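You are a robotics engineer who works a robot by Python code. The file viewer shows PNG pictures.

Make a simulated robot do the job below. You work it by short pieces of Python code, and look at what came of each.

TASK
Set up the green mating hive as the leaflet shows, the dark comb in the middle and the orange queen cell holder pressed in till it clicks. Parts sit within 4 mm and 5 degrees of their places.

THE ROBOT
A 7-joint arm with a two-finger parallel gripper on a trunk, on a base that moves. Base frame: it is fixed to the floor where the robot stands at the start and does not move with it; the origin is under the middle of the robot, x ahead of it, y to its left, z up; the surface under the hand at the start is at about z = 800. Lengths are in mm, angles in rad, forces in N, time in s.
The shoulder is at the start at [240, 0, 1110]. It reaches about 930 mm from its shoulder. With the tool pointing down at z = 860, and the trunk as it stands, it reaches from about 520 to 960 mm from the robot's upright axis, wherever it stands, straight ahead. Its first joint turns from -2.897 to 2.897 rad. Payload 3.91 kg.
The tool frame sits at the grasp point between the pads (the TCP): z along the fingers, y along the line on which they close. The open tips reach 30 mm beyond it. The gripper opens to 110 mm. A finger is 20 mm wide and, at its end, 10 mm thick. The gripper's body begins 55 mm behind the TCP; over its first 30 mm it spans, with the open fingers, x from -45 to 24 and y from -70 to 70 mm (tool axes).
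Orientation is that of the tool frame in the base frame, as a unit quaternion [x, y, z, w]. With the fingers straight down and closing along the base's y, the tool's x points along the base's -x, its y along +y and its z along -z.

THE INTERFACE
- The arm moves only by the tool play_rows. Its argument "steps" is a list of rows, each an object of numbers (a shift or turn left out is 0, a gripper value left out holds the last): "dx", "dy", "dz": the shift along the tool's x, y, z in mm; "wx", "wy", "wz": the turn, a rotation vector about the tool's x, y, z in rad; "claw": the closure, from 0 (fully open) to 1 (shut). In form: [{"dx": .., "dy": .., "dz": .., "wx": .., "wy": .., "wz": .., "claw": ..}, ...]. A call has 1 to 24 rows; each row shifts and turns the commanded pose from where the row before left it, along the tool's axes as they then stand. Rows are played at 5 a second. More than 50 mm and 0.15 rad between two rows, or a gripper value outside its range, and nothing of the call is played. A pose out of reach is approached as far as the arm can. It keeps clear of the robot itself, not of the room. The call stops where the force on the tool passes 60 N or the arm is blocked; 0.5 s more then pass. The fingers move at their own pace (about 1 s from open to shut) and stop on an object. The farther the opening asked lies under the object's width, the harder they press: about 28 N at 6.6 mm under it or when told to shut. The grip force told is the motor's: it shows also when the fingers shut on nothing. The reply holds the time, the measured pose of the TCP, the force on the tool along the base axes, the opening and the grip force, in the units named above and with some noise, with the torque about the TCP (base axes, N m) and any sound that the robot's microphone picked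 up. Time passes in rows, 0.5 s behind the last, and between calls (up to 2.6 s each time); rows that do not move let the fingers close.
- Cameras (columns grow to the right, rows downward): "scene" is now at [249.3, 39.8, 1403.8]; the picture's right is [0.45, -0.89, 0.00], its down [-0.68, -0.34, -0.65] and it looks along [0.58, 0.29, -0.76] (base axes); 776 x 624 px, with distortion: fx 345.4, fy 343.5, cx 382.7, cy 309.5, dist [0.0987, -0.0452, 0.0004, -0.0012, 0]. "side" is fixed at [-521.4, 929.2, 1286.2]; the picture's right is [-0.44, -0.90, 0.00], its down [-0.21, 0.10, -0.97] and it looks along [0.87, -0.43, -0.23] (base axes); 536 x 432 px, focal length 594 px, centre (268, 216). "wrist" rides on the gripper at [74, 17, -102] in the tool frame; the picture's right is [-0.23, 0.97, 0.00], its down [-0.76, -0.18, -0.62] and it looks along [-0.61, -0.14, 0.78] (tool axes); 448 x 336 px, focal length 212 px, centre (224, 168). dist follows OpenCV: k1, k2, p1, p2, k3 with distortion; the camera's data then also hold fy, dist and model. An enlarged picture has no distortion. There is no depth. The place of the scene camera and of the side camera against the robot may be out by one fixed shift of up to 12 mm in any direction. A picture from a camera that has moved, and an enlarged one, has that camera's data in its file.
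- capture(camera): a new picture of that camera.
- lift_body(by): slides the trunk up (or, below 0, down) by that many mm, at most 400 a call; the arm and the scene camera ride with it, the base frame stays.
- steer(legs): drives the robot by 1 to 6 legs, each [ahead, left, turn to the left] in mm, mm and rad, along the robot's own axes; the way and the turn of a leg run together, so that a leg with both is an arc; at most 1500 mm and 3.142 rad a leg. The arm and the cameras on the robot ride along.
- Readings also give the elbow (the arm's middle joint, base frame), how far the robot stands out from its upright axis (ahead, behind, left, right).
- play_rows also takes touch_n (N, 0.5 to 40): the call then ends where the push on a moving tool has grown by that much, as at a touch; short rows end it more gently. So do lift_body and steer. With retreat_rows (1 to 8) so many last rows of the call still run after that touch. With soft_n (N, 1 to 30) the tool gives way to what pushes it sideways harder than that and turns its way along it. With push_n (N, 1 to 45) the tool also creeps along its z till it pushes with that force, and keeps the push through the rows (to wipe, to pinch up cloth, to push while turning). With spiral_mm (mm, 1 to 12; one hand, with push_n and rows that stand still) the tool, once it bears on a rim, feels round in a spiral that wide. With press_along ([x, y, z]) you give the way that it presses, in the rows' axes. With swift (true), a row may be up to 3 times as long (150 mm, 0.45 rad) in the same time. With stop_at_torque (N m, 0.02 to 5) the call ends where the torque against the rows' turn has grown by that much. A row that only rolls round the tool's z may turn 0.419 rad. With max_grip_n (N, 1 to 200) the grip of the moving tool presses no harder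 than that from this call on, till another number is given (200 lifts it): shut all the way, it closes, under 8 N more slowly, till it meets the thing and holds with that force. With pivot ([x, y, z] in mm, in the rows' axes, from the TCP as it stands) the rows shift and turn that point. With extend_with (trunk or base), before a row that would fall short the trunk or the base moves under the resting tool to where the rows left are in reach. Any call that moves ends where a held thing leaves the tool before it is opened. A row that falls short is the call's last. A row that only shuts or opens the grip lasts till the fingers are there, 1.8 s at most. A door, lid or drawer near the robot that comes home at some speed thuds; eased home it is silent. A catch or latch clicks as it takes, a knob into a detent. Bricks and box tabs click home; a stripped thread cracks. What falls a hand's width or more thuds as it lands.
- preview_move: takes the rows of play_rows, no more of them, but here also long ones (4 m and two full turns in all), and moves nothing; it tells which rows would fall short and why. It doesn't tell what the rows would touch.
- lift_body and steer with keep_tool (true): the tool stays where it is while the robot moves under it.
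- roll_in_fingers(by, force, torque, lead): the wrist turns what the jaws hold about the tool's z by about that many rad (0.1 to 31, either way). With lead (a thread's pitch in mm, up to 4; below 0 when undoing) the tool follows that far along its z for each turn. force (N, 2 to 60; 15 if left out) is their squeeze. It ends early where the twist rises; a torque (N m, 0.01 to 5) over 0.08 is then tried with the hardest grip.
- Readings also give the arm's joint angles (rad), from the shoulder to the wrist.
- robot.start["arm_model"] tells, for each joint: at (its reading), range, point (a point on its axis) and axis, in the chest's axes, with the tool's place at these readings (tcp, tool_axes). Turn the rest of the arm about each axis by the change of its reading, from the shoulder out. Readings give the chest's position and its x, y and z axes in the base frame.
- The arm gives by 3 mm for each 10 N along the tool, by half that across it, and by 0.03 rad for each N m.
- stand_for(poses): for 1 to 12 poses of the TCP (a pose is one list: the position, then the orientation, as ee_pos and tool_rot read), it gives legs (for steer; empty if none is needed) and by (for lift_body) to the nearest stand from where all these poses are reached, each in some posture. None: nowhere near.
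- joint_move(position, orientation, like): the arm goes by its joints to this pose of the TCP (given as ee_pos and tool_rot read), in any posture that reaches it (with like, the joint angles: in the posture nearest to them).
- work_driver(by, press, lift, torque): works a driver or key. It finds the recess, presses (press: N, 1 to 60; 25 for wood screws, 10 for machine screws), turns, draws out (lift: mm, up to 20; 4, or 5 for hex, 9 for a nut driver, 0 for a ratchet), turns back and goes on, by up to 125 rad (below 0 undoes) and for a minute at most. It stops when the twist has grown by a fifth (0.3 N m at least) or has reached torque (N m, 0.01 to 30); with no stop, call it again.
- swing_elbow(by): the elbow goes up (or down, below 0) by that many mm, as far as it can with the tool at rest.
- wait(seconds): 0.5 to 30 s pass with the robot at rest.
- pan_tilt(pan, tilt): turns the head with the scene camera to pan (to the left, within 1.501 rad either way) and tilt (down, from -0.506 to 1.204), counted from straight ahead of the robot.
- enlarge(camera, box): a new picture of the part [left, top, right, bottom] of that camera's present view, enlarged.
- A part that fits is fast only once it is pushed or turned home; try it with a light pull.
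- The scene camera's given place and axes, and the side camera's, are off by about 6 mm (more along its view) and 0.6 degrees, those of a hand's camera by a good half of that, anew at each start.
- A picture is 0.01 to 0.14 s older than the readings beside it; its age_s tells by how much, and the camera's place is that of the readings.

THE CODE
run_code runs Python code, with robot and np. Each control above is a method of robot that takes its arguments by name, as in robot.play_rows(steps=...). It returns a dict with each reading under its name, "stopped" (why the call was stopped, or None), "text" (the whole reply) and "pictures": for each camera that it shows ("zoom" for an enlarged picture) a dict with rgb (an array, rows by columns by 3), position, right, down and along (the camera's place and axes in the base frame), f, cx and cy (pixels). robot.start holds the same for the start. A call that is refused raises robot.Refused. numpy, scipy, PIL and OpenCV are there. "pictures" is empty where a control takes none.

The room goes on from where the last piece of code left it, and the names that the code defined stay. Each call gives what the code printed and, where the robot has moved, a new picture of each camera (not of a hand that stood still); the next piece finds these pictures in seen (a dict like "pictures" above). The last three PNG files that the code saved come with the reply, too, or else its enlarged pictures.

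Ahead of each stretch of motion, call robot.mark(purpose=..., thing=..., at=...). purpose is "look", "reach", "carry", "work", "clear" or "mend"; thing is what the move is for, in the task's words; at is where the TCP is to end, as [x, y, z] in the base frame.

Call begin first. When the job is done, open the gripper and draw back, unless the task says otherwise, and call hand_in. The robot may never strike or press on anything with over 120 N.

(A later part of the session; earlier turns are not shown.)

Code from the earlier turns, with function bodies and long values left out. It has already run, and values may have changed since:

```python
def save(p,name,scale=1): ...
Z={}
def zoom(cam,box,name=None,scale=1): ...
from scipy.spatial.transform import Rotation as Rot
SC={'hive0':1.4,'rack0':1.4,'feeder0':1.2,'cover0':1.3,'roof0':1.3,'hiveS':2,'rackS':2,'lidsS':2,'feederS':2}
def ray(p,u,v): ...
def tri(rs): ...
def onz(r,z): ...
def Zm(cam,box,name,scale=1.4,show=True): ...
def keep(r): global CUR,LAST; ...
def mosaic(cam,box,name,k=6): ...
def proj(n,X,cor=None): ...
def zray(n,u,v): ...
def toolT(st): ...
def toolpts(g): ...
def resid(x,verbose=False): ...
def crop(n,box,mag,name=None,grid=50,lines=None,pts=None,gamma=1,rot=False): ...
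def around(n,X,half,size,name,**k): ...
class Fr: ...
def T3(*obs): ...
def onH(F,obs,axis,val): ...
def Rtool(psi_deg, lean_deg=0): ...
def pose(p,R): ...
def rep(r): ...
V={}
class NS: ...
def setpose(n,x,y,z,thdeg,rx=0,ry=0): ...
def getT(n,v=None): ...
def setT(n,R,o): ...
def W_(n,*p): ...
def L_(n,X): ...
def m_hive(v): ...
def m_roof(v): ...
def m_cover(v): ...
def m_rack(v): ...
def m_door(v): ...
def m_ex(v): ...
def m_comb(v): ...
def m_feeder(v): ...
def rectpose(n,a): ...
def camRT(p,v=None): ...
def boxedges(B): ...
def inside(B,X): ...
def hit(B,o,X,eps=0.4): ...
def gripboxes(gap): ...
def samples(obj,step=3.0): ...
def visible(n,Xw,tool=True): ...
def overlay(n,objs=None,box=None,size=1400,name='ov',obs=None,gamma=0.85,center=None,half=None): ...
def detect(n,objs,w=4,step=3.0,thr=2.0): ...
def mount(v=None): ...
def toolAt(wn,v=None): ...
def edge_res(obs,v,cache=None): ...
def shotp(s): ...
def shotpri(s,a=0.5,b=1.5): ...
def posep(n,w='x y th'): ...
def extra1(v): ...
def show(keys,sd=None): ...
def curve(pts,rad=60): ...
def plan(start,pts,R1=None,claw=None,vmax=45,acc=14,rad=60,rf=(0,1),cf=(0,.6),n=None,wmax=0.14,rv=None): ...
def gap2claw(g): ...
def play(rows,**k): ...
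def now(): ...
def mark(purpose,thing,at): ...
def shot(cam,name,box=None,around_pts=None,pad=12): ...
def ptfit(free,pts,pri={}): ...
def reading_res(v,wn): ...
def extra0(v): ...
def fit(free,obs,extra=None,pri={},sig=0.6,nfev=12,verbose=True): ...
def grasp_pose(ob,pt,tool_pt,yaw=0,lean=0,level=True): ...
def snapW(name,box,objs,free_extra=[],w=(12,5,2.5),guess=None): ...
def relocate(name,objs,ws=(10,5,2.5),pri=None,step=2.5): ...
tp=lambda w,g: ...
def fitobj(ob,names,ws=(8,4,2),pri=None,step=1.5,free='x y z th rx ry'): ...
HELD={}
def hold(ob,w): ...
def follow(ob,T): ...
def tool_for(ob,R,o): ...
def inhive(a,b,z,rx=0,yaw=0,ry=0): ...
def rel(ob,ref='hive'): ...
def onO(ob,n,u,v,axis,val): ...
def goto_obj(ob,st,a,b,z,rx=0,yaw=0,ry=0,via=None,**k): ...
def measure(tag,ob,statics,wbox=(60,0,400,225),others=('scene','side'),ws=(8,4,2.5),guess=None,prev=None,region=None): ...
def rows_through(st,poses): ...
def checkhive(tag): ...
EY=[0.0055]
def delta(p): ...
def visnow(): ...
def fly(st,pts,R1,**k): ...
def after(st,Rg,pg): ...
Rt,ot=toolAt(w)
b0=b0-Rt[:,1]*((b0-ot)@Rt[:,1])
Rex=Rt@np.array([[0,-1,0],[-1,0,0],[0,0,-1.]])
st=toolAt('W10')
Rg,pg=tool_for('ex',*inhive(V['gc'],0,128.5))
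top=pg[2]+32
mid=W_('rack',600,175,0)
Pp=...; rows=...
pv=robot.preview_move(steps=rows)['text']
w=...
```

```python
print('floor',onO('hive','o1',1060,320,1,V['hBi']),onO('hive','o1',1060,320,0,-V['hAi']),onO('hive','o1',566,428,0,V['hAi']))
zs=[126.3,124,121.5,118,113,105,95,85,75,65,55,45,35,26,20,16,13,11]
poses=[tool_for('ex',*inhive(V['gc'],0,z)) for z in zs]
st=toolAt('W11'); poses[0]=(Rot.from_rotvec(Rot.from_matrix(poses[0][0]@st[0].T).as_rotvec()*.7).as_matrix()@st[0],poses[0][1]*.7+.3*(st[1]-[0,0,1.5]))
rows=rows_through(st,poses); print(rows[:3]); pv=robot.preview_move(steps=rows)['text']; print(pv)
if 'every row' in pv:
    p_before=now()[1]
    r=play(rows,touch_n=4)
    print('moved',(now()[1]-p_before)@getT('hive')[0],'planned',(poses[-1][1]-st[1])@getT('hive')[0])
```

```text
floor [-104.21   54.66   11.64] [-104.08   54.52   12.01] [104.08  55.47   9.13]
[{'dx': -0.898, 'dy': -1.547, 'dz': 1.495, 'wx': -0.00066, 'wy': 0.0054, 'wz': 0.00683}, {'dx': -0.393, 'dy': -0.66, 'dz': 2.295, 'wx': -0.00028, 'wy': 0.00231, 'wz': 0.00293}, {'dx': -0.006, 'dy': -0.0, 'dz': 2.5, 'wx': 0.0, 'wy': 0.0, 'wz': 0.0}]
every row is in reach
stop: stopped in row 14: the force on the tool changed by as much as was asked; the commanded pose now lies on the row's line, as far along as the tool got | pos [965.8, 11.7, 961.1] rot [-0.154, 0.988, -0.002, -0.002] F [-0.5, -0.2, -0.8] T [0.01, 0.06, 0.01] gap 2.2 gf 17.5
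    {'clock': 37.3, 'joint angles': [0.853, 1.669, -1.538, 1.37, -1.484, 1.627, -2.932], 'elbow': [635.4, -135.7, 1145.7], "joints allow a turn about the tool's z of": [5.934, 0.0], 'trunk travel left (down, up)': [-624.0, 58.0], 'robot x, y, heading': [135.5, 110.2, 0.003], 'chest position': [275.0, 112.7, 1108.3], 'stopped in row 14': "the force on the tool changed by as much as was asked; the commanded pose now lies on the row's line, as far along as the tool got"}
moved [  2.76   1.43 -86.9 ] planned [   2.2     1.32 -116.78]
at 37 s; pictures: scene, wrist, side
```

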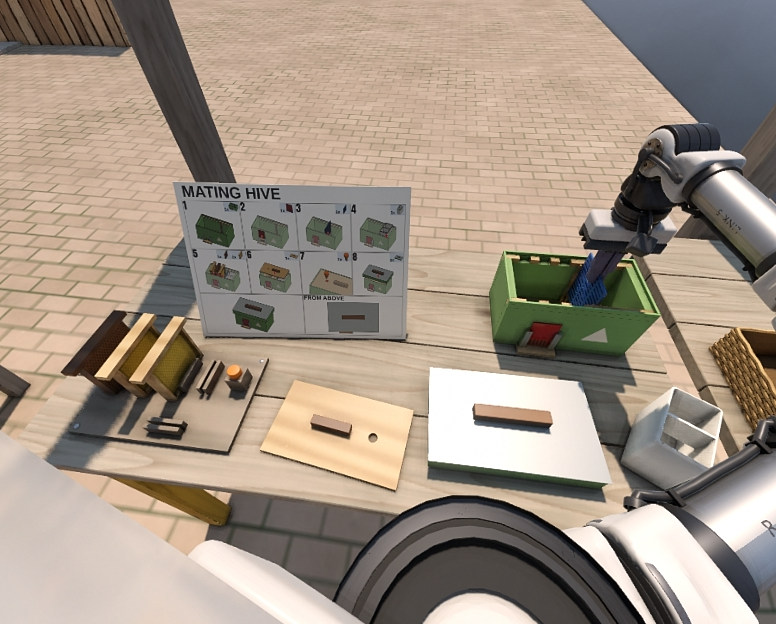

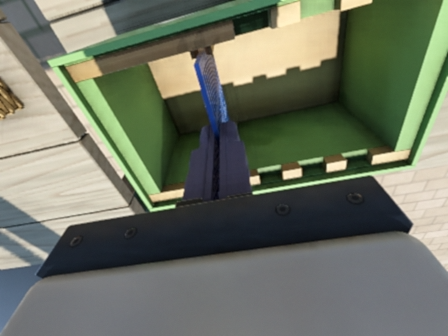

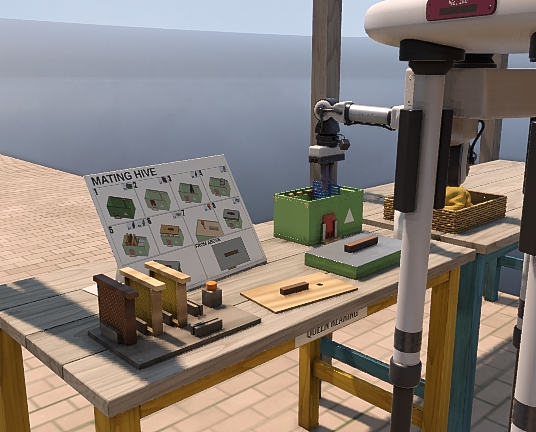

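```python
def moved_guess(st,p_before,R_before):
    R,p=now(); return R@R_before.T@st[0],st[1]+p-p_before
g=(now()[0],st[1]+now()[1]-p_before)
w=measure('12','ex',['hive'],wbox=(20,0,448,225),ws=(10,6,3),guess=g,region=[W_('hive',a,b,z) for a in (-60,100) for b in (-70,70) for z in (60,128)])
print(hold('ex',w)); Rt,ot=toolAt(w); print('tool in hive',L_('hive',ot),'bottom',L_('hive',W_('ex',0,0,0)),'top',L_('hive',W_('ex',0,0,V['eH'])))
checkhive('12')
overlay(w,name='o1',size=1400); overlay('C12',name='o2',size=1000)
```

```text
it 1 n 850 med|e| 0.51 <1px 0.78
W12_p0=4.62±0.05  W12_p1=-3.42±0.04  W12_p2=-0.87±0.03  W12_p3=-2.10±0.20  W12_p4=0.35±0.21  W12_p5=1.31±0.16
vision-reading [-3.08  2.92  0.51] [ 1.38 -3.53  0.01]
it 1 n 1052 med|e| 0.13 <1px 0.92
it 1 n 398 med|e| 0.39 <1px 0.92
ex_x=962.80±0.19  ex_y=14.42±0.08  ex_z=843.55±0.09  ex_th=310.46±0.94  ex_rx=-0.59±1.93  ex_ry=-1.91±0.58
ex in hive [31.04  0.83 42.55] yaw,rx,ry deg [ 0.11 -0.03 -0.11]
(array([[-0., -1.,  0.],
       [-1.,  0., -0.],
       [ 0., -0., -1.]]), array([ -0.11,   0.16, 118.06]))
tool in hive [ 30.82   0.81 160.6 ] bottom [31.04  0.83 42.55] top [ 30.83   0.89 149.56]
hive moved (side cam) [ 0.35  0.12 -0.38] [np.float64(0.08), np.float64(0.05), np.float64(0.34)]
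at 37 s; pictures: o1.png, o2.png
```

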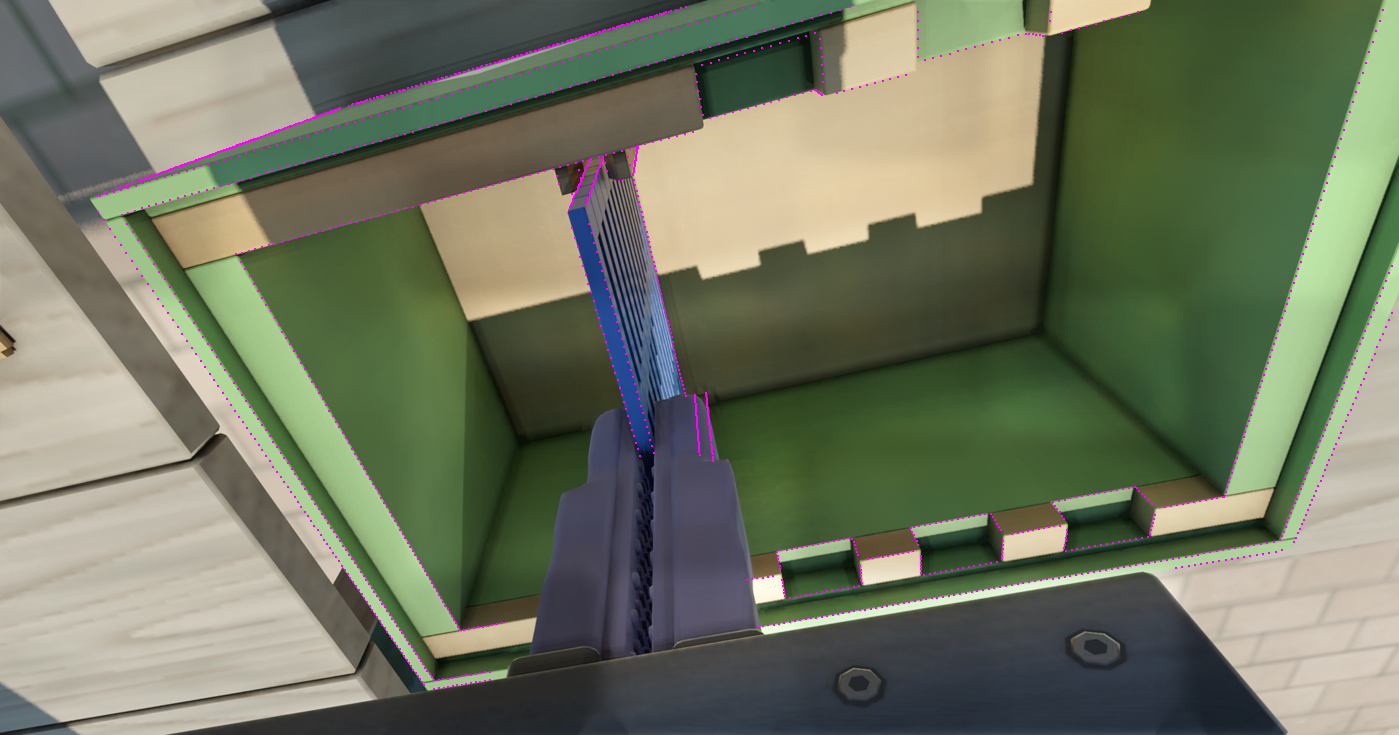

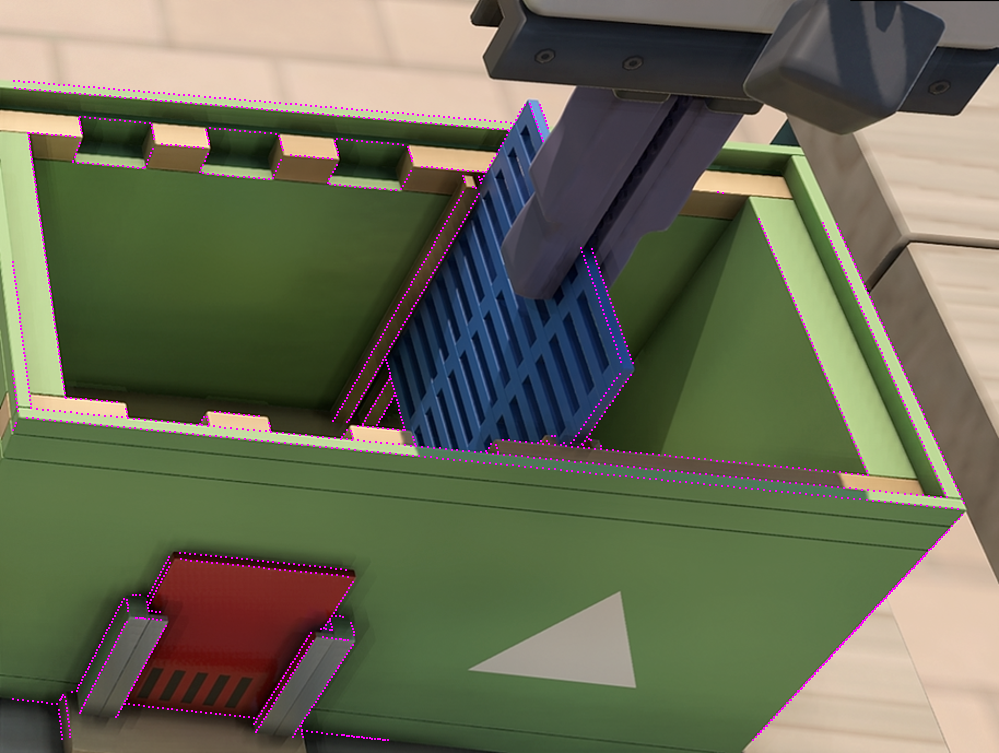

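```python
st=toolAt('W12')
zs=[40.5,36,30,24,19,15.5,13,11]
poses=[tool_for('ex',*inhive(V['gc'],-0.1,z)) for z in zs]
rows=rows_through(st,poses); p_before=now()[1]
r=play(rows,touch_n=5)
print('moved',(now()[1]-p_before)@getT('hive')[0],'planned',(poses[-1][1]-st[1])@getT('hive')[0])
g=(now()[0],st[1]+now()[1]-p_before)
w=measure('13','ex',['hive'],wbox=(20,0,448,225),ws=(10,6,3),guess=g,others=())
print('tool in hive',L_('hive',toolAt(w)[1]))
```

```text
stop: None | pos [964.2, 10.6, 931.3] rot [-0.149, 0.989, 0.002, -0.003] F [0.1, -0.2, 0.1] T [-0.05, -0.01, 0.04] gap 2.2 gf 17.4
    {'clock': 39.3, 'joint angles': [0.86, 1.627, -1.569, 1.384, -1.51, 1.587, -2.92], 'elbow': [635.0, -137.1, 1131.2], "joints allow a turn about the tool's z of": [5.934, 0.0], 'trunk travel left (down, up)': [-624.0, 58.0], 'robot x, y, heading': [135.5, 110.1, 0.003], 'chest position': [274.9, 112.7, 1108.4]}
moved [  0.56  -1.86 -29.8 ] planned [ -0.06  -1.   -31.55]
it 1 n 860 med|e| 0.39 <1px 0.81
W13_p0=4.28±0.03  W13_p1=-1.63±0.03  W13_p2=-1.44±0.02  W13_p3=-0.52±0.18  W13_p4=1.15±0.18  W13_p5=-0.79±0.14
vision-reading [-2.69  3.67 -0.18] [-0.07 -1.08  2.69]
it 1 n 98 med|e| 0.21 <1px 0.97
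ex_x=961.69±1.79  ex_y=14.93±0.61  ex_z=816.38±1.59  ex_th=305.21±2.78  ex_rx=8.09±17.48  ex_ry=-0.63±1.32
ex in hive [30.21 -0.08 15.37] yaw,rx,ry deg [-0.19  0.46 -0.04]
tool in hive [ 30.79  -0.46 130.11]
at 39 s; pictures: scene, wrist, side, 625_zoom.png, 626_zoom.png, 627_zoom.png
```

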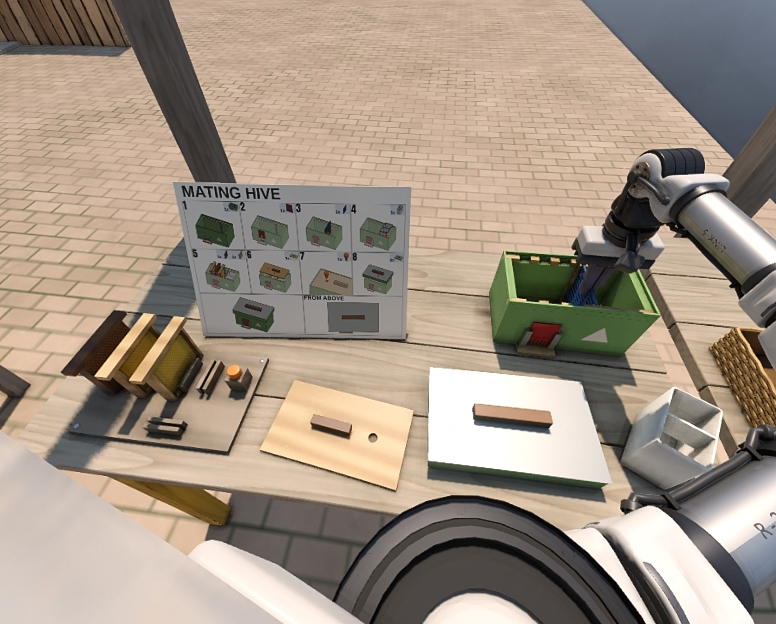

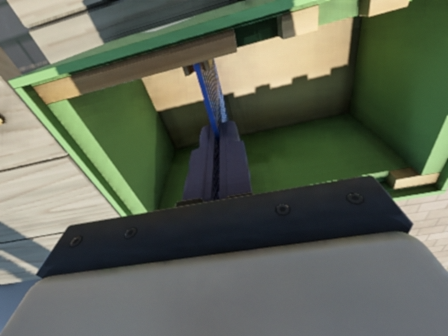

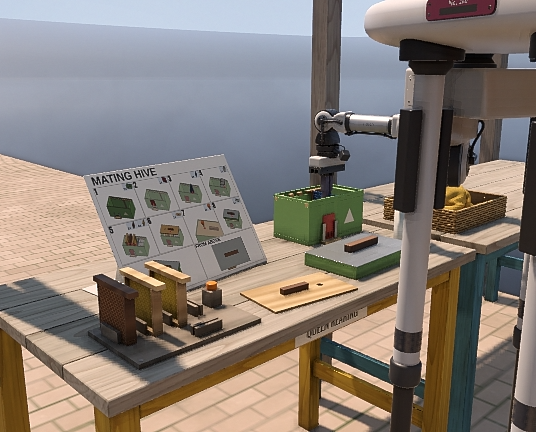

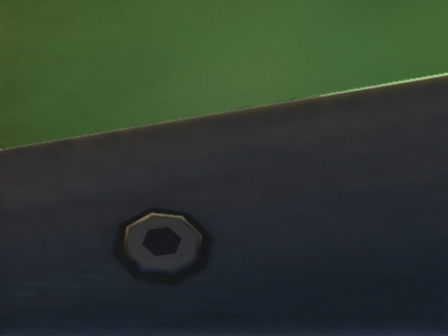

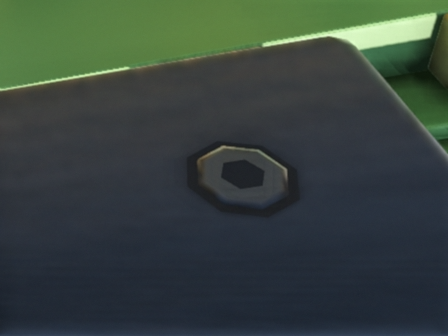

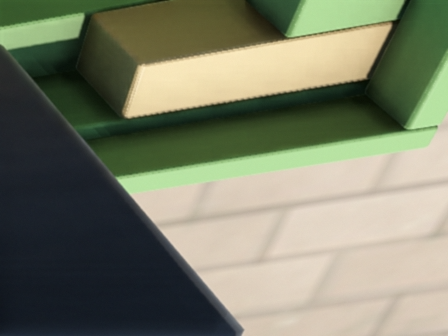

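```python
st=toolAt('W13'); setT('ex',*inhive(V['gc'],0,12)); HELD.pop('ex')
mark('clear','blue queen excluder',st[1]+[0,0,50])
rows,Pp=plan(st,[st[1]+[0,0,50]],vmax=25,acc=12)
r=play([{'claw':gap2claw(26)}]+rows)
st=(now()[0],st[1]+[0,0,50])
Rg,pg=grasp_pose('feeder',(0,0,V['fT']),(0,0,8),yaw=-90)
pre=pg+[0,0,45]; print(pg)
rows,Pp=fly(st,[st[1]+[-20,-15,25],pre+[0,0,45],pre],Rg,rad=[(30,60),(80,44)],rf=(0,.95),vmax=40,acc=10,wmax=0.148)
print(len(rows)); print(L_('hive',Pp)); pv=robot.preview_move(steps=rows)['text']; print(pv)
if 'every row' in pv:
    mark('reach','white feeder',pg)
    r=play(rows); after(st,Rg,pre)
    w=measure('14',None,['feeder','roof','hive'],wbox=(40,0,448,215),ws=(16,8,3),guess=visnow())
    print('tool-pre',(toolAt(w)[1]-pre))
    overlay(w,name='o1',size=1500)
```

```text
stop: None | pos [964.7, 10.7, 979.6] rot [-0.149, 0.989, 0.002, -0.003] F [0.4, 0.0, -0.5] T [0.02, 0.04, 0.0] gap 26.3 gf 0.0
    {'clock': 41.1, 'joint angles': [0.853, 1.691, -1.518, 1.36, -1.457, 1.649, -2.93], 'elbow': [633.9, -134.6, 1154.9], "joints allow a turn about the tool's z of": [6.109, 0.0], 'trunk travel left (down, up)': [-624.0, 58.0], 'robot x, y, heading': [135.5, 110.1, 0.003], 'chest position': [274.9, 112.7, 1108.3]}
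[ 749.57 -138.52  910.7 ]
18
[[  31.52   -2.53  182.3 ]
 [  33.54   -8.31  187.83]
 [  37.29  -19.28  194.54]
 [  42.93  -36.06  200.13]
 [  49.38  -55.46  203.06]
 [  55.84  -75.06  203.81]
 [  62.28  -94.68  203.41]
 [  68.73 -114.31  202.93]
 [  75.17 -133.93  202.46]
 [  81.62 -153.56  201.99]
 [  88.06 -173.18  201.51]
 [  94.49 -192.76  200.14]
 [ 100.82 -212.06  196.44]
 [ 106.79 -230.22  188.77]
 [ 110.94 -242.85  176.75]
 [ 112.52 -247.67  164.95]
 [ 112.82 -248.58  157.28]
 [ 112.83 -248.62  154.7 ]]
every row is in reach
stop: None | pos [752.1, -142.2, 955.6] rot [0.78, 0.626, 0.002, 0.001] F [0.2, 0.5, -0.4] T [0.02, 0.01, -0.04] gap 26.3 gf 0.1
    {'clock': 44.9, 'joint angles': [1.585, 1.758, -1.564, 1.97, -1.396, 1.501, -0.974], 'elbow': [404.8, -241.3, 1173.4], "joints allow a turn about the tool's z of": [2.793, -1.92], 'trunk travel left (down, up)': [-624.0, 58.0], 'robot x, y, heading': [135.5, 110.1, 0.003], 'chest position': [275.0, 112.6, 1108.3]}
arrived - target [-0.19  0.64  0.2 ] rot [ 0.94 -4.37  3.27] implied yaw err mrad -2.4
it 2 n 332 med|e| 0.8 <1px 0.55
W14_p0=-5.94±0.14  W14_p1=-1.48±0.12  W14_p2=-1.05±0.12  W14_p3=4.58±0.67  W14_p4=8.58±0.55  W14_p5=3.54±0.41
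vision-reading [-2.35  4.35 -1.44] [-0.62 -9.69 -0.1 ]
tool-pre [ 0.19  0.67 -1.55]
at 45 s; pictures: scene, wrist, side, o1.png
```

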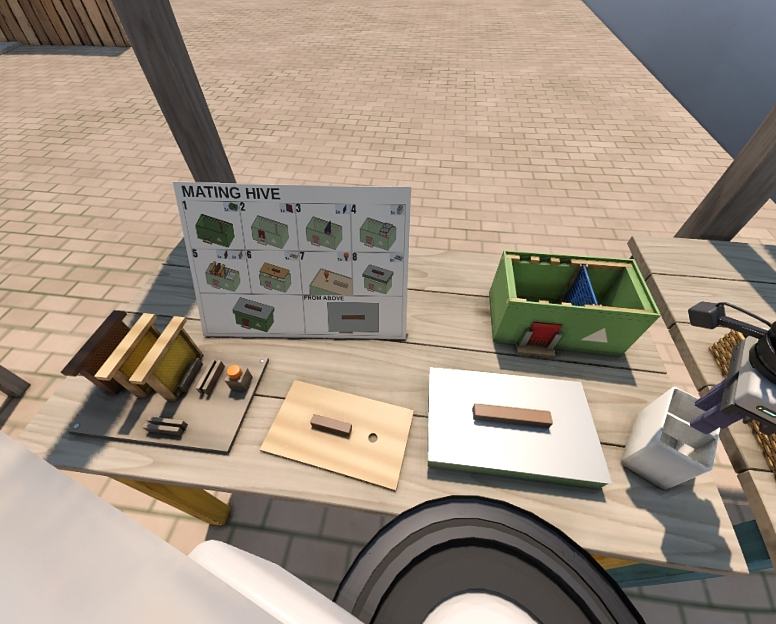

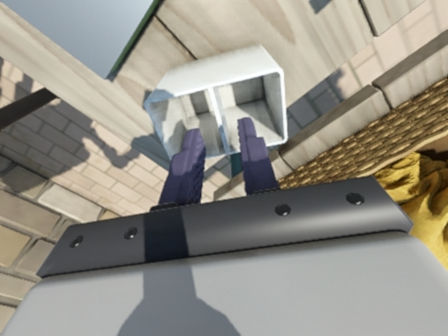

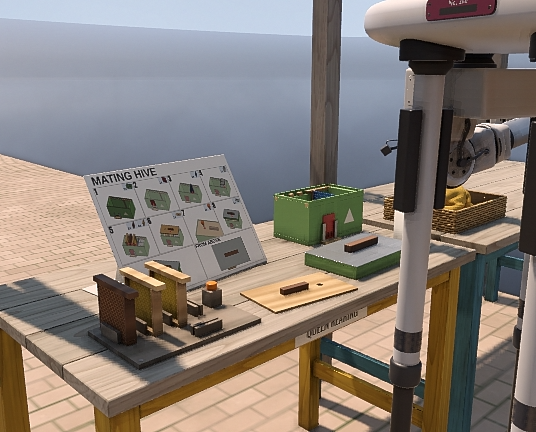

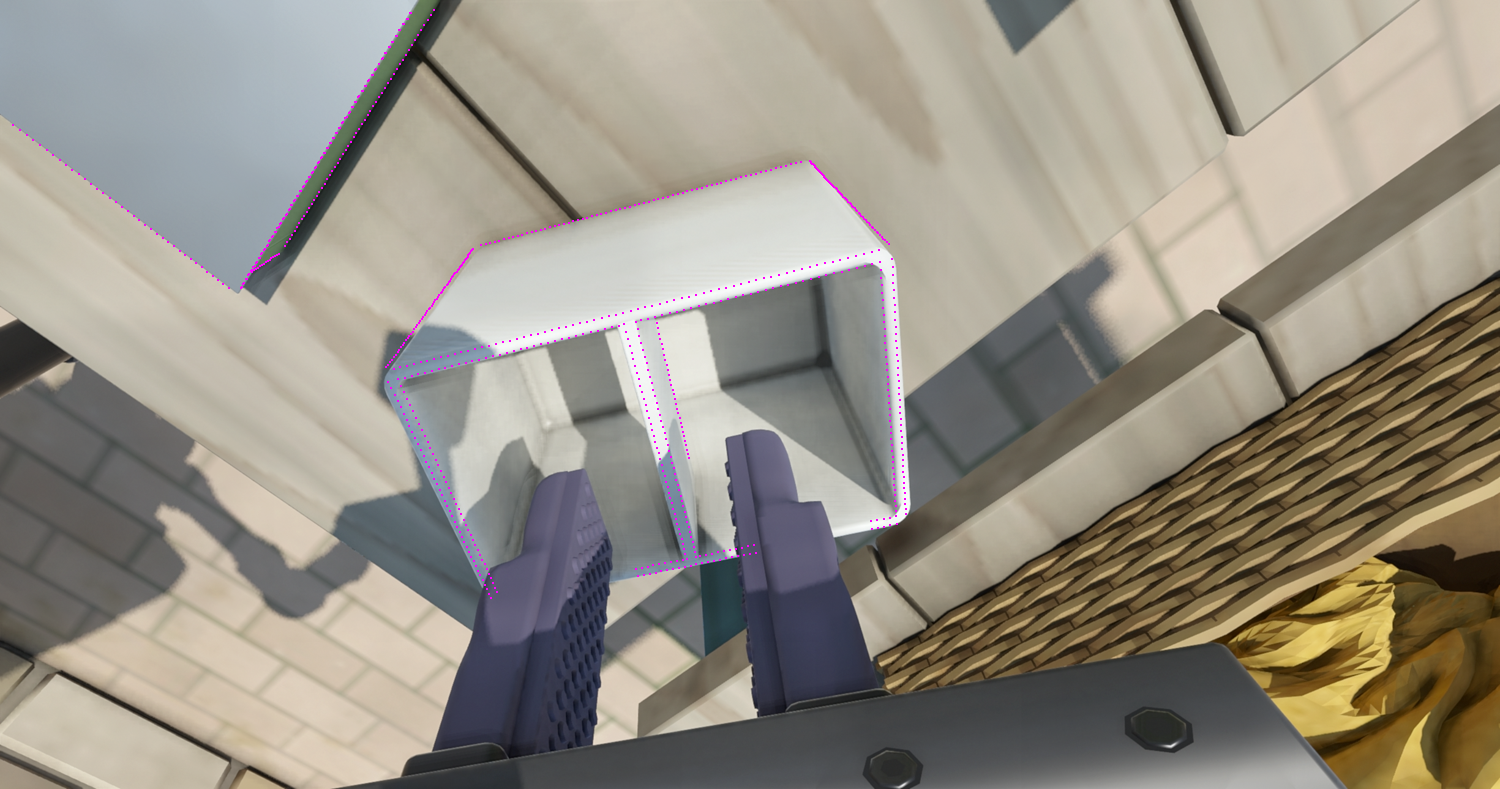

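```python
_samples=samples
def samples(obj,step=3.0):
    idx,t,X,D=_samples(obj,step)
    if obj=='feeder':
        ok=(np.abs(D[:,2])<.5)&~((np.abs(X[:,0])>V['fA']-5)&(np.abs(X[:,1])>V['fB']-5))&((X[:,2]>90)|(X[:,2]<1))
        return idx[ok],t[ok],X[ok],D[ok]
    return idx,t,X,D
V.update(fB=52.3,fA=31.3,fw=2.6,fd=1.4)
for i in range(3,6): V[f'W14_p{i}']=0
fr=posep('feeder')+['fA','fB','fT','fw','fd']+shotp('W14')
pr={k:(V[k],1) for k in fr}; pr['feeder_th']=(V['feeder_th'],5); pr.update({k:(V[k] if i<3 else 0,4 if i<3 else 1.5) for i,k in enumerate(shotp('W14'))})
for w_ in (8,4,2.5):
    o=sum([detect(n,['feeder'],w=min(w_,3),step=2) for n in ('C0','S0','W1','C2b')],[])+detect('W14',['feeder','roof'],w=w_*1.5,step=1.5)
    sd=fit(fr,o,pri=pr,sig=max(.6,w_/5))
show(fr,sd); print('tool-pre',toolAt('W14')[1]-pre,'reading',np.array(reading_res(V,'W14')))
overlay('W14',['feeder','roof'],box=[600,150,1700,1050],name='o1',size=1300)
```

```text
it 3 n 2147 med|e| 0.54 <1px 0.72
it 2 n 2236 med|e| 0.37 <1px 0.83
it 1 n 2228 med|e| 0.3 <1px 0.92
feeder_x=750.18±0.04  feeder_y=-139.00±0.03  feeder_th=-213.92±0.54  fA=31.49±0.02  fB=52.46±0.04  fT=100.35±0.05  fw=2.61±0.03  fd=1.86±0.05  W14_p0=-5.55±0.25  W14_p1=-2.73±0.13  W14_p2=2.45±0.19  W14_p3=5.52±0.54  W14_p4=1.63±1.02  W14_p5=-0.11±0.62
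tool-pre [-0.76 -0.09 -5.14] reading [-3.66  3.99 -5.6  -1.16  2.08  0.79]
at 45 s; pictures: o1.png
```

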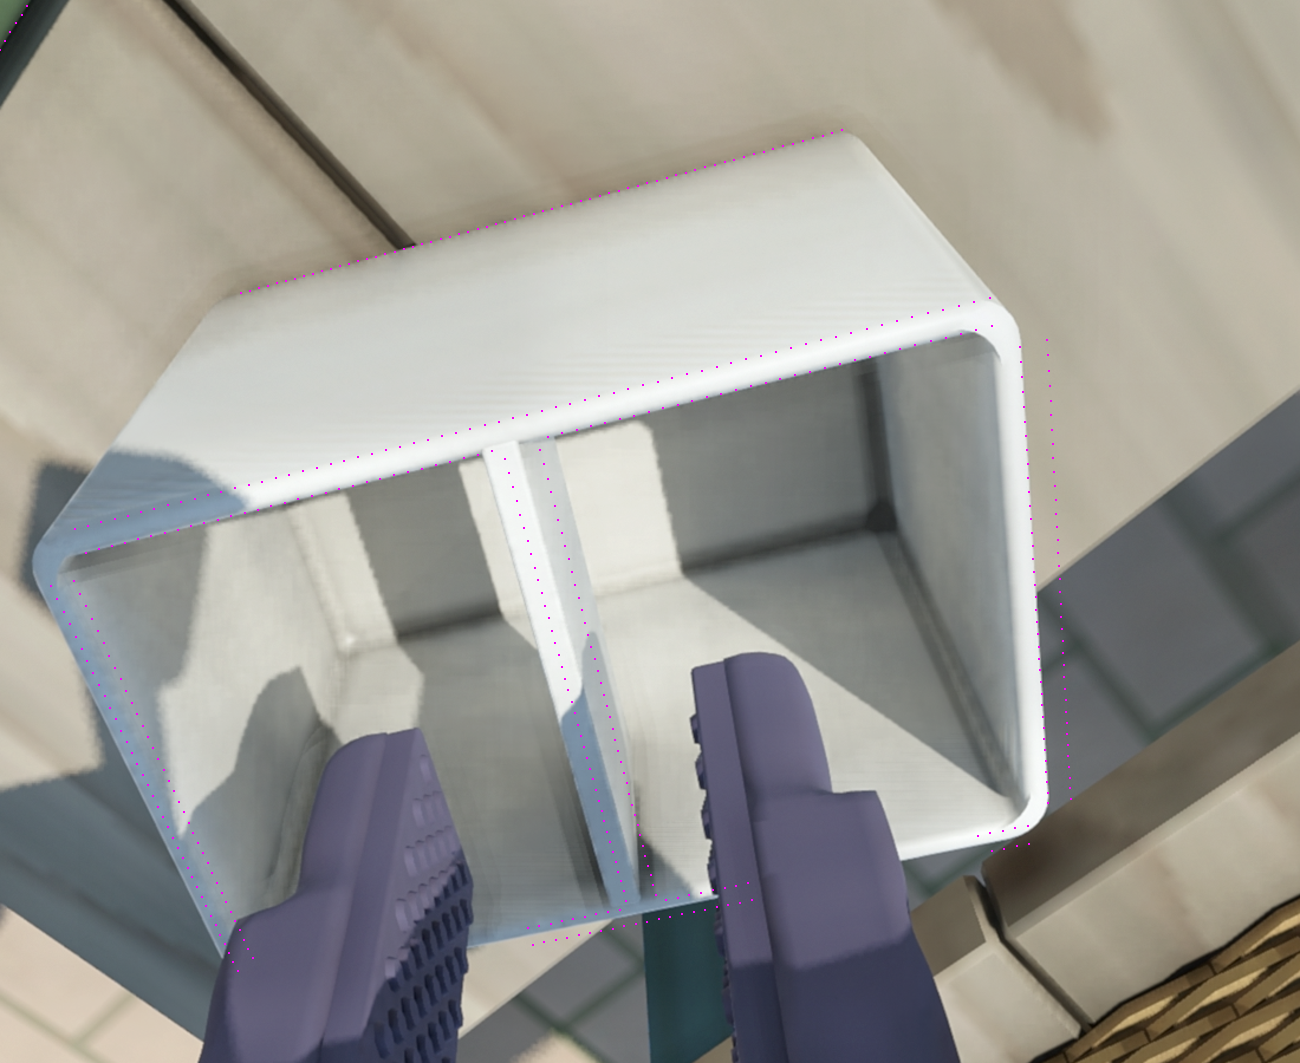

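```python
def line_res(v,L):
    r=[]; ns=NS(v)
    for ob,fn,n,pts in L:
        R,o=getT(ob,v); a,b=proj(n,o+np.array(fn(ns),float)@R.T,v); t=(b-a)/np.linalg.norm(b-a); nn=np.array([-t[1],t[0]])
        r+=[(np.array(p)-a)@nn for p in pts]
    return r
Z['gW14']=Z['o1']; SC['gW14']=1
alongA=lambda f:(lambda v:[(-20,)+f(v),(20,)+f(v)])
alongB=lambda f:(lambda v:[(f(v)[0],-20,f(v)[1]),(f(v)[0],20,f(v)[1])])
LF=[('feeder',alongA(lambda v:(v.fB,v.fT-.6)),'gW14',[(1020,340),(1047,795)]),
('feeder',alongA(lambda v:(v.fB-v.fw,v.fT-.6)),'gW14',[(1001,360),(1029,780)]),
('feeder',alongA(lambda v:(-v.fB,v.fT-.3)),'gW14',[(40,590),(215,940)]),
('feeder',alongB(lambda v:(-v.fA+v.fw,v.fT-.6)),'gW14',[(90,551),(950,331)]),
('feeder',alongB(lambda v:(v.fA,v.fT-.3)),'gW14',[(905,860),(1010,836),(640,911),(480,945)]),
('feeder',alongA(lambda v:(-v.fd,v.fT-.5)),'gW14',[(483,451),(608,895)]),
('feeder',alongA(lambda v:(v.fd,v.fT-.5)),'gW14',[(517,441),(580,685),(637,895)]),
('feeder',alongB(lambda v:(-v.fA,1)),'gW14',[(240,293),(840,130)])]
V.update(fd=1.4,fT=101)
fr=posep('feeder')+['fA','fB','fT','fw','fd']+shotp('W14')
pr={k:(V[k],1) for k in fr}; pr['feeder_th']=(V['feeder_th'],5); pr.update({k:(0,5 if i<3 else 1.5) for i,k in enumerate(shotp('W14'))})
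o=sum([detect(n,['feeder'],w=2.5,step=2) for n in ('C0','S0','W1','C2b')],[])+detect('W14',['roof'],w=5,step=1.5)
sd=fit(fr,o,lambda v:np.array(line_res(v,LF))/1.5,pri=pr)
print(np.array(line_res(V,LF)))
show(fr,sd); print('tool-pre',toolAt('W14')[1]-pre,'reading',np.array(reading_res(V,'W14')))
overlay('W14',['feeder','roof'],box=[300,150,1700,1050],name='o1',size=1300)
```

```text
it 2 n 1853 med|e| 0.39 <1px 0.85
[-1.07  0.45 -6.4  -3.84  4.09  1.75  2.36 -2.12 -0.23 -2.91 -2.85 -1.29  2.85  3.81  0.43  3.15  2.82 -1.16 -1.02]
feeder_x=750.09±0.05  feeder_y=-138.83±0.03  feeder_th=-213.05±0.64  fA=31.39±0.03  fB=52.41±0.05  fT=100.66±0.05  fw=2.48±0.04  fd=1.71±0.05  W14_p0=-2.93±0.19  W14_p1=-2.82±0.21  W14_p2=-0.37±0.18  W14_p3=0.75±0.99  W14_p4=-2.50±0.86  W14_p5=-2.27±0.48
tool-pre [ 1.67  0.2  -2.6 ] reading [-0.96  4.31 -2.77  1.61  0.28  1.25]
at 45 s; pictures: o1.png
```

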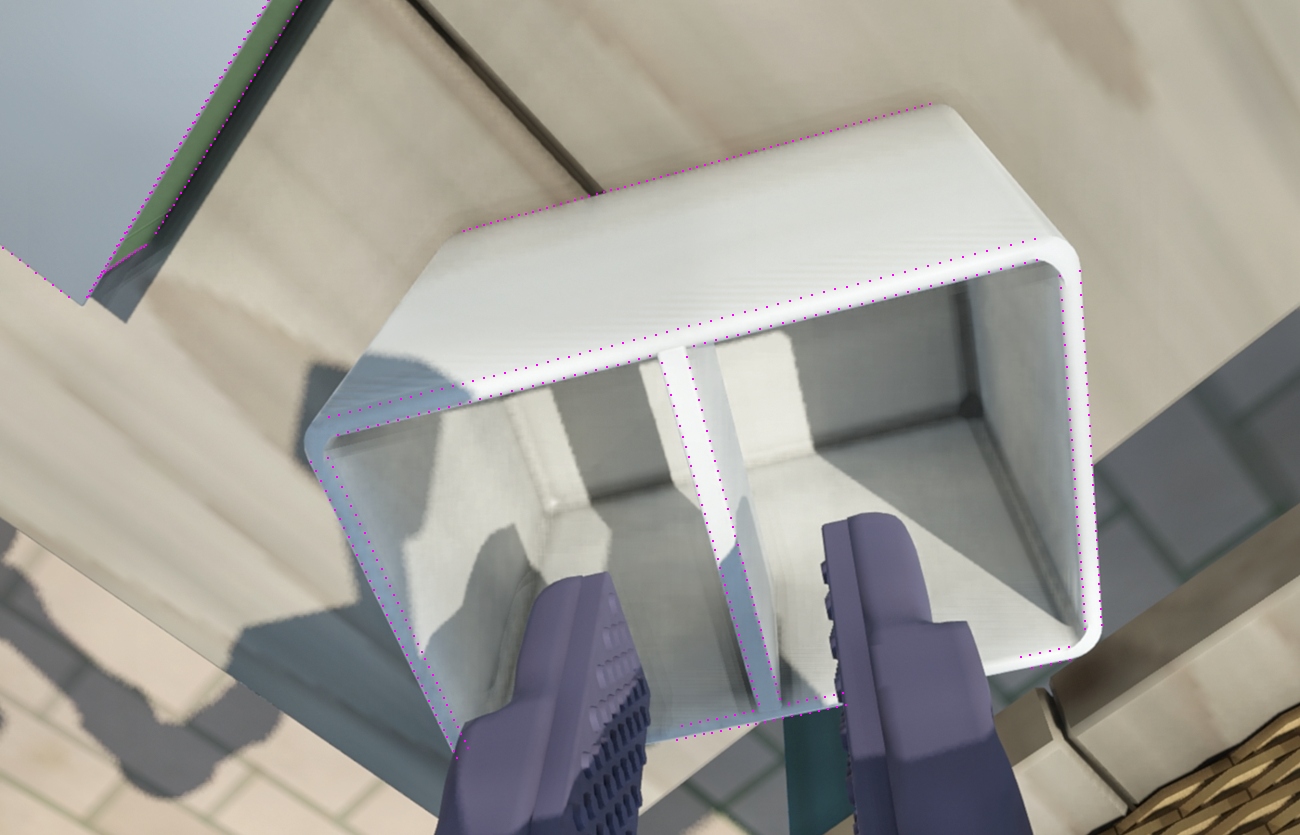

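```python
Rg,pg=grasp_pose('feeder',(0,0,V['fT']),(0,0,8),yaw=-90)
st=toolAt('W14')
rows,Pp=plan(st,[pg+[0,0,24],pg],Rg,vmax=18,acc=9,rad=20,rf=(0,.7))
r=play(rows+[{'claw':1.0}],max_grip_n=28)
shot('wrist','W15',[40,0,400,215])
def seed(w,T):
    Rm,om=mount(); Rc=T[0]@Rm; oc=T[1]+T[0]@om; p=Z[w]; camRT(p); R0=p['R0']
    c=np.r_[R0.T@(oc-p['position']),Rot.from_matrix(R0.T@Rc).as_rotvec()*1000]
    for i in range(6): V[f'{w}_p{i}']=c[i]-V[f'wrist_c{i}']
seed('W15',(Rg,pg))
overlay('W15',['feeder','roof'],name='o1',size=1400)
```

```text
stop: None | pos [752.9, -143.9, 910.7] rot [0.777, 0.629, -0.004, -0.001] F [-0.1, 0.1, 0.2] T [0.0, -0.05, -0.04] gap 3.4 gf 27.9
    {'clock': 46.9, 'joint angles': [1.574, 1.71, -1.646, 1.974, -1.473, 1.454, -0.974], 'elbow': [408.5, -245.1, 1157.4], "joints allow a turn about the tool's z of": [4.014, -1.92], 'trunk travel left (down, up)': [-624.0, 58.0], 'robot x, y, heading': [135.5, 110.1, 0.003], 'chest position': [274.9, 112.7, 1108.3]}
at 47 s; pictures: scene, wrist, side, o1.png
```

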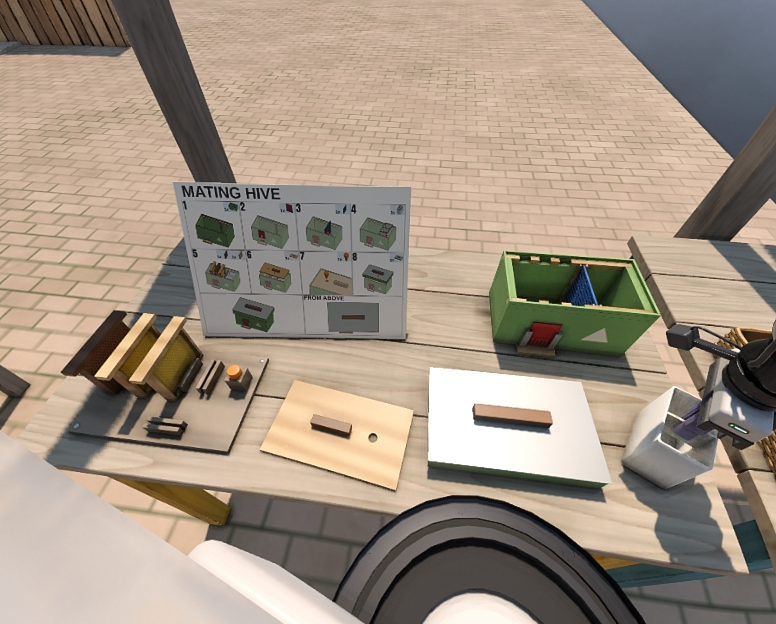

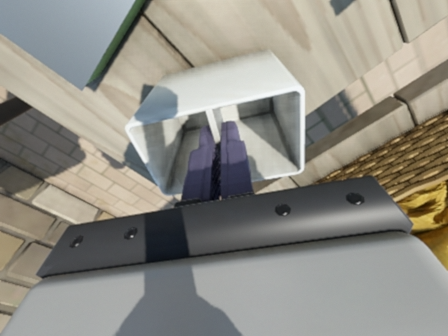

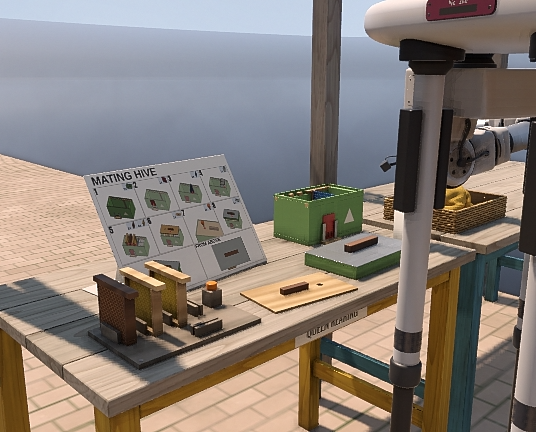

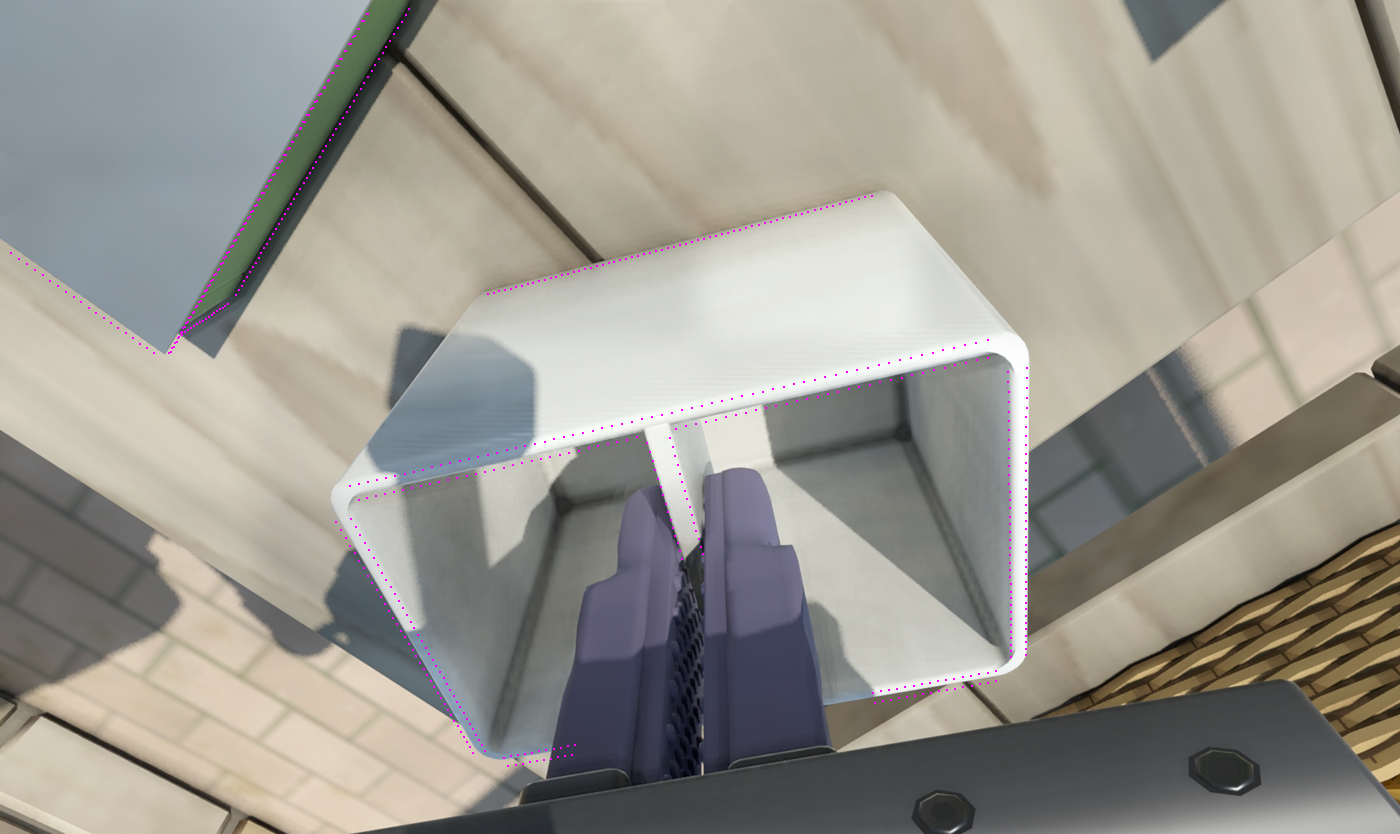

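```python
hold('feeder','W15'); HELD['feeder']=(HELD['feeder'][0],HELD['feeder'][1]+[0.4,0,0.5])
st=(now()[0],toolAt('W15')[1])
FA=(V['gc']+V['go']+V['hAi'])/2; print(FA)
Rg,pg=tool_for('feeder',*inhive(FA,0,129.5))
top=pg[2]+28
rows,Pp=fly(st,[np.r_[st[1][:2],top],pg+[0,0,28],pg],Rg,rad=[(110,100),(80,27)],rf=(.2,.85),vmax=40,acc=10)
print(len(rows)); print(L_('hive',Pp)); pv=robot.preview_move(steps=rows)['text']; print(pv)
if 'every row' in pv:
    mark('carry','white feeder',pg-[0,0,117])
    r=play(rows); after(st,Rg,pg)
    w=measure('16','feeder',['hive','ex'],wbox=(20,0,448,215),ws=(14,7,3),guess=visnow(),region=[W_('hive',a,b,z) for a in (-60,120) for b in (-70,70) for z in (60,128)])
    print(HELD['feeder'][1]); print(hold('feeder',w)); print('tool-plan',(toolAt(w)[1]-pg)@getT('hive')[0])
    overlay(w,name='o1',size=1400); overlay('C16',name='o2',size=1000); overlay('S16',name='o3',size=800)
```

```text
70.90845537577557
14
[[ 112.45 -248.38  114.34]
 [ 112.45 -248.38  129.48]
 [ 112.45 -248.38  154.09]
 [ 112.05 -245.99  188.03]
 [ 110.11 -234.43  223.83]
 [ 105.92 -209.45  251.43]
 [ 100.09 -174.74  264.62]
 [  93.85 -137.52  266.66]
 [  87.58 -100.18  266.66]
 [  81.32  -62.86  266.34]
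 [  75.88  -30.42  262.75]
 [  72.23   -8.71  254.49]
 [  70.87   -0.57  243.36]
 [  70.8    -0.16  238.66]]
every row is in reach
stop: None | pos [975.0, -28.4, 1040.2] rot [0.59, 0.808, 0.004, 0.001] F [0.3, -0.8, -1.5] T [0.01, 0.02, 0.01] gap 3.2 gf 27.3
    {'clock': 50.2, 'joint angles': [0.857, 1.82, -1.545, 1.222, -1.344, 1.674, -1.499], 'elbow': [630.5, -127.8, 1199.0], "joints allow a turn about the tool's z of": [4.538, -1.396], 'trunk travel left (down, up)': [-624.0, 58.0], 'robot x, y, heading': [135.5, 110.1, 0.003], 'chest position': [275.1, 112.7, 1108.3]}
arrived - target [-1.44 -0.76  0.83] rot [ 5.28 -6.33  0.79] implied yaw err mrad -0.1
it 1 n 468 med|e| 0.74 <1px 0.62
W16_p0=-4.59±0.28  W16_p1=-1.50±0.12  W16_p2=-1.00±0.08  W16_p3=5.09±0.54  W16_p4=3.02±0.94  W16_p5=1.49±0.75
vision-reading [-3.16  2.58 -0.  ] [ 1.8   0.18 -1.37]
it 1 n 1083 med|e| 0.14 <1px 0.86
it 1 n 1182 med|e| 0.34 <1px 0.87
feeder_x=972.26±0.06  feeder_y=-24.37±0.04  feeder_z=931.05±0.03  feeder_th=307.54±0.63  feeder_rx=5.17±0.68  feeder_ry=-1.02±0.54
feeder in hive [ 70.87  -1.94 130.04] yaw,rx,ry deg [-0.06  0.3  -0.06]
[  0.4   -0.   109.16]
(array([[-1.  , -0.  ,  0.01],
       [-0.  ,  1.  ,  0.  ],
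       [-0.01,  0.  , -1.  ]]), array([  0.72,  -0.04, 109.16]))
tool-plan [ 0.81 -2.78  0.53]
at 50 s; pictures: scene, wrist, side, o1.png, o2.png, o3.png
```

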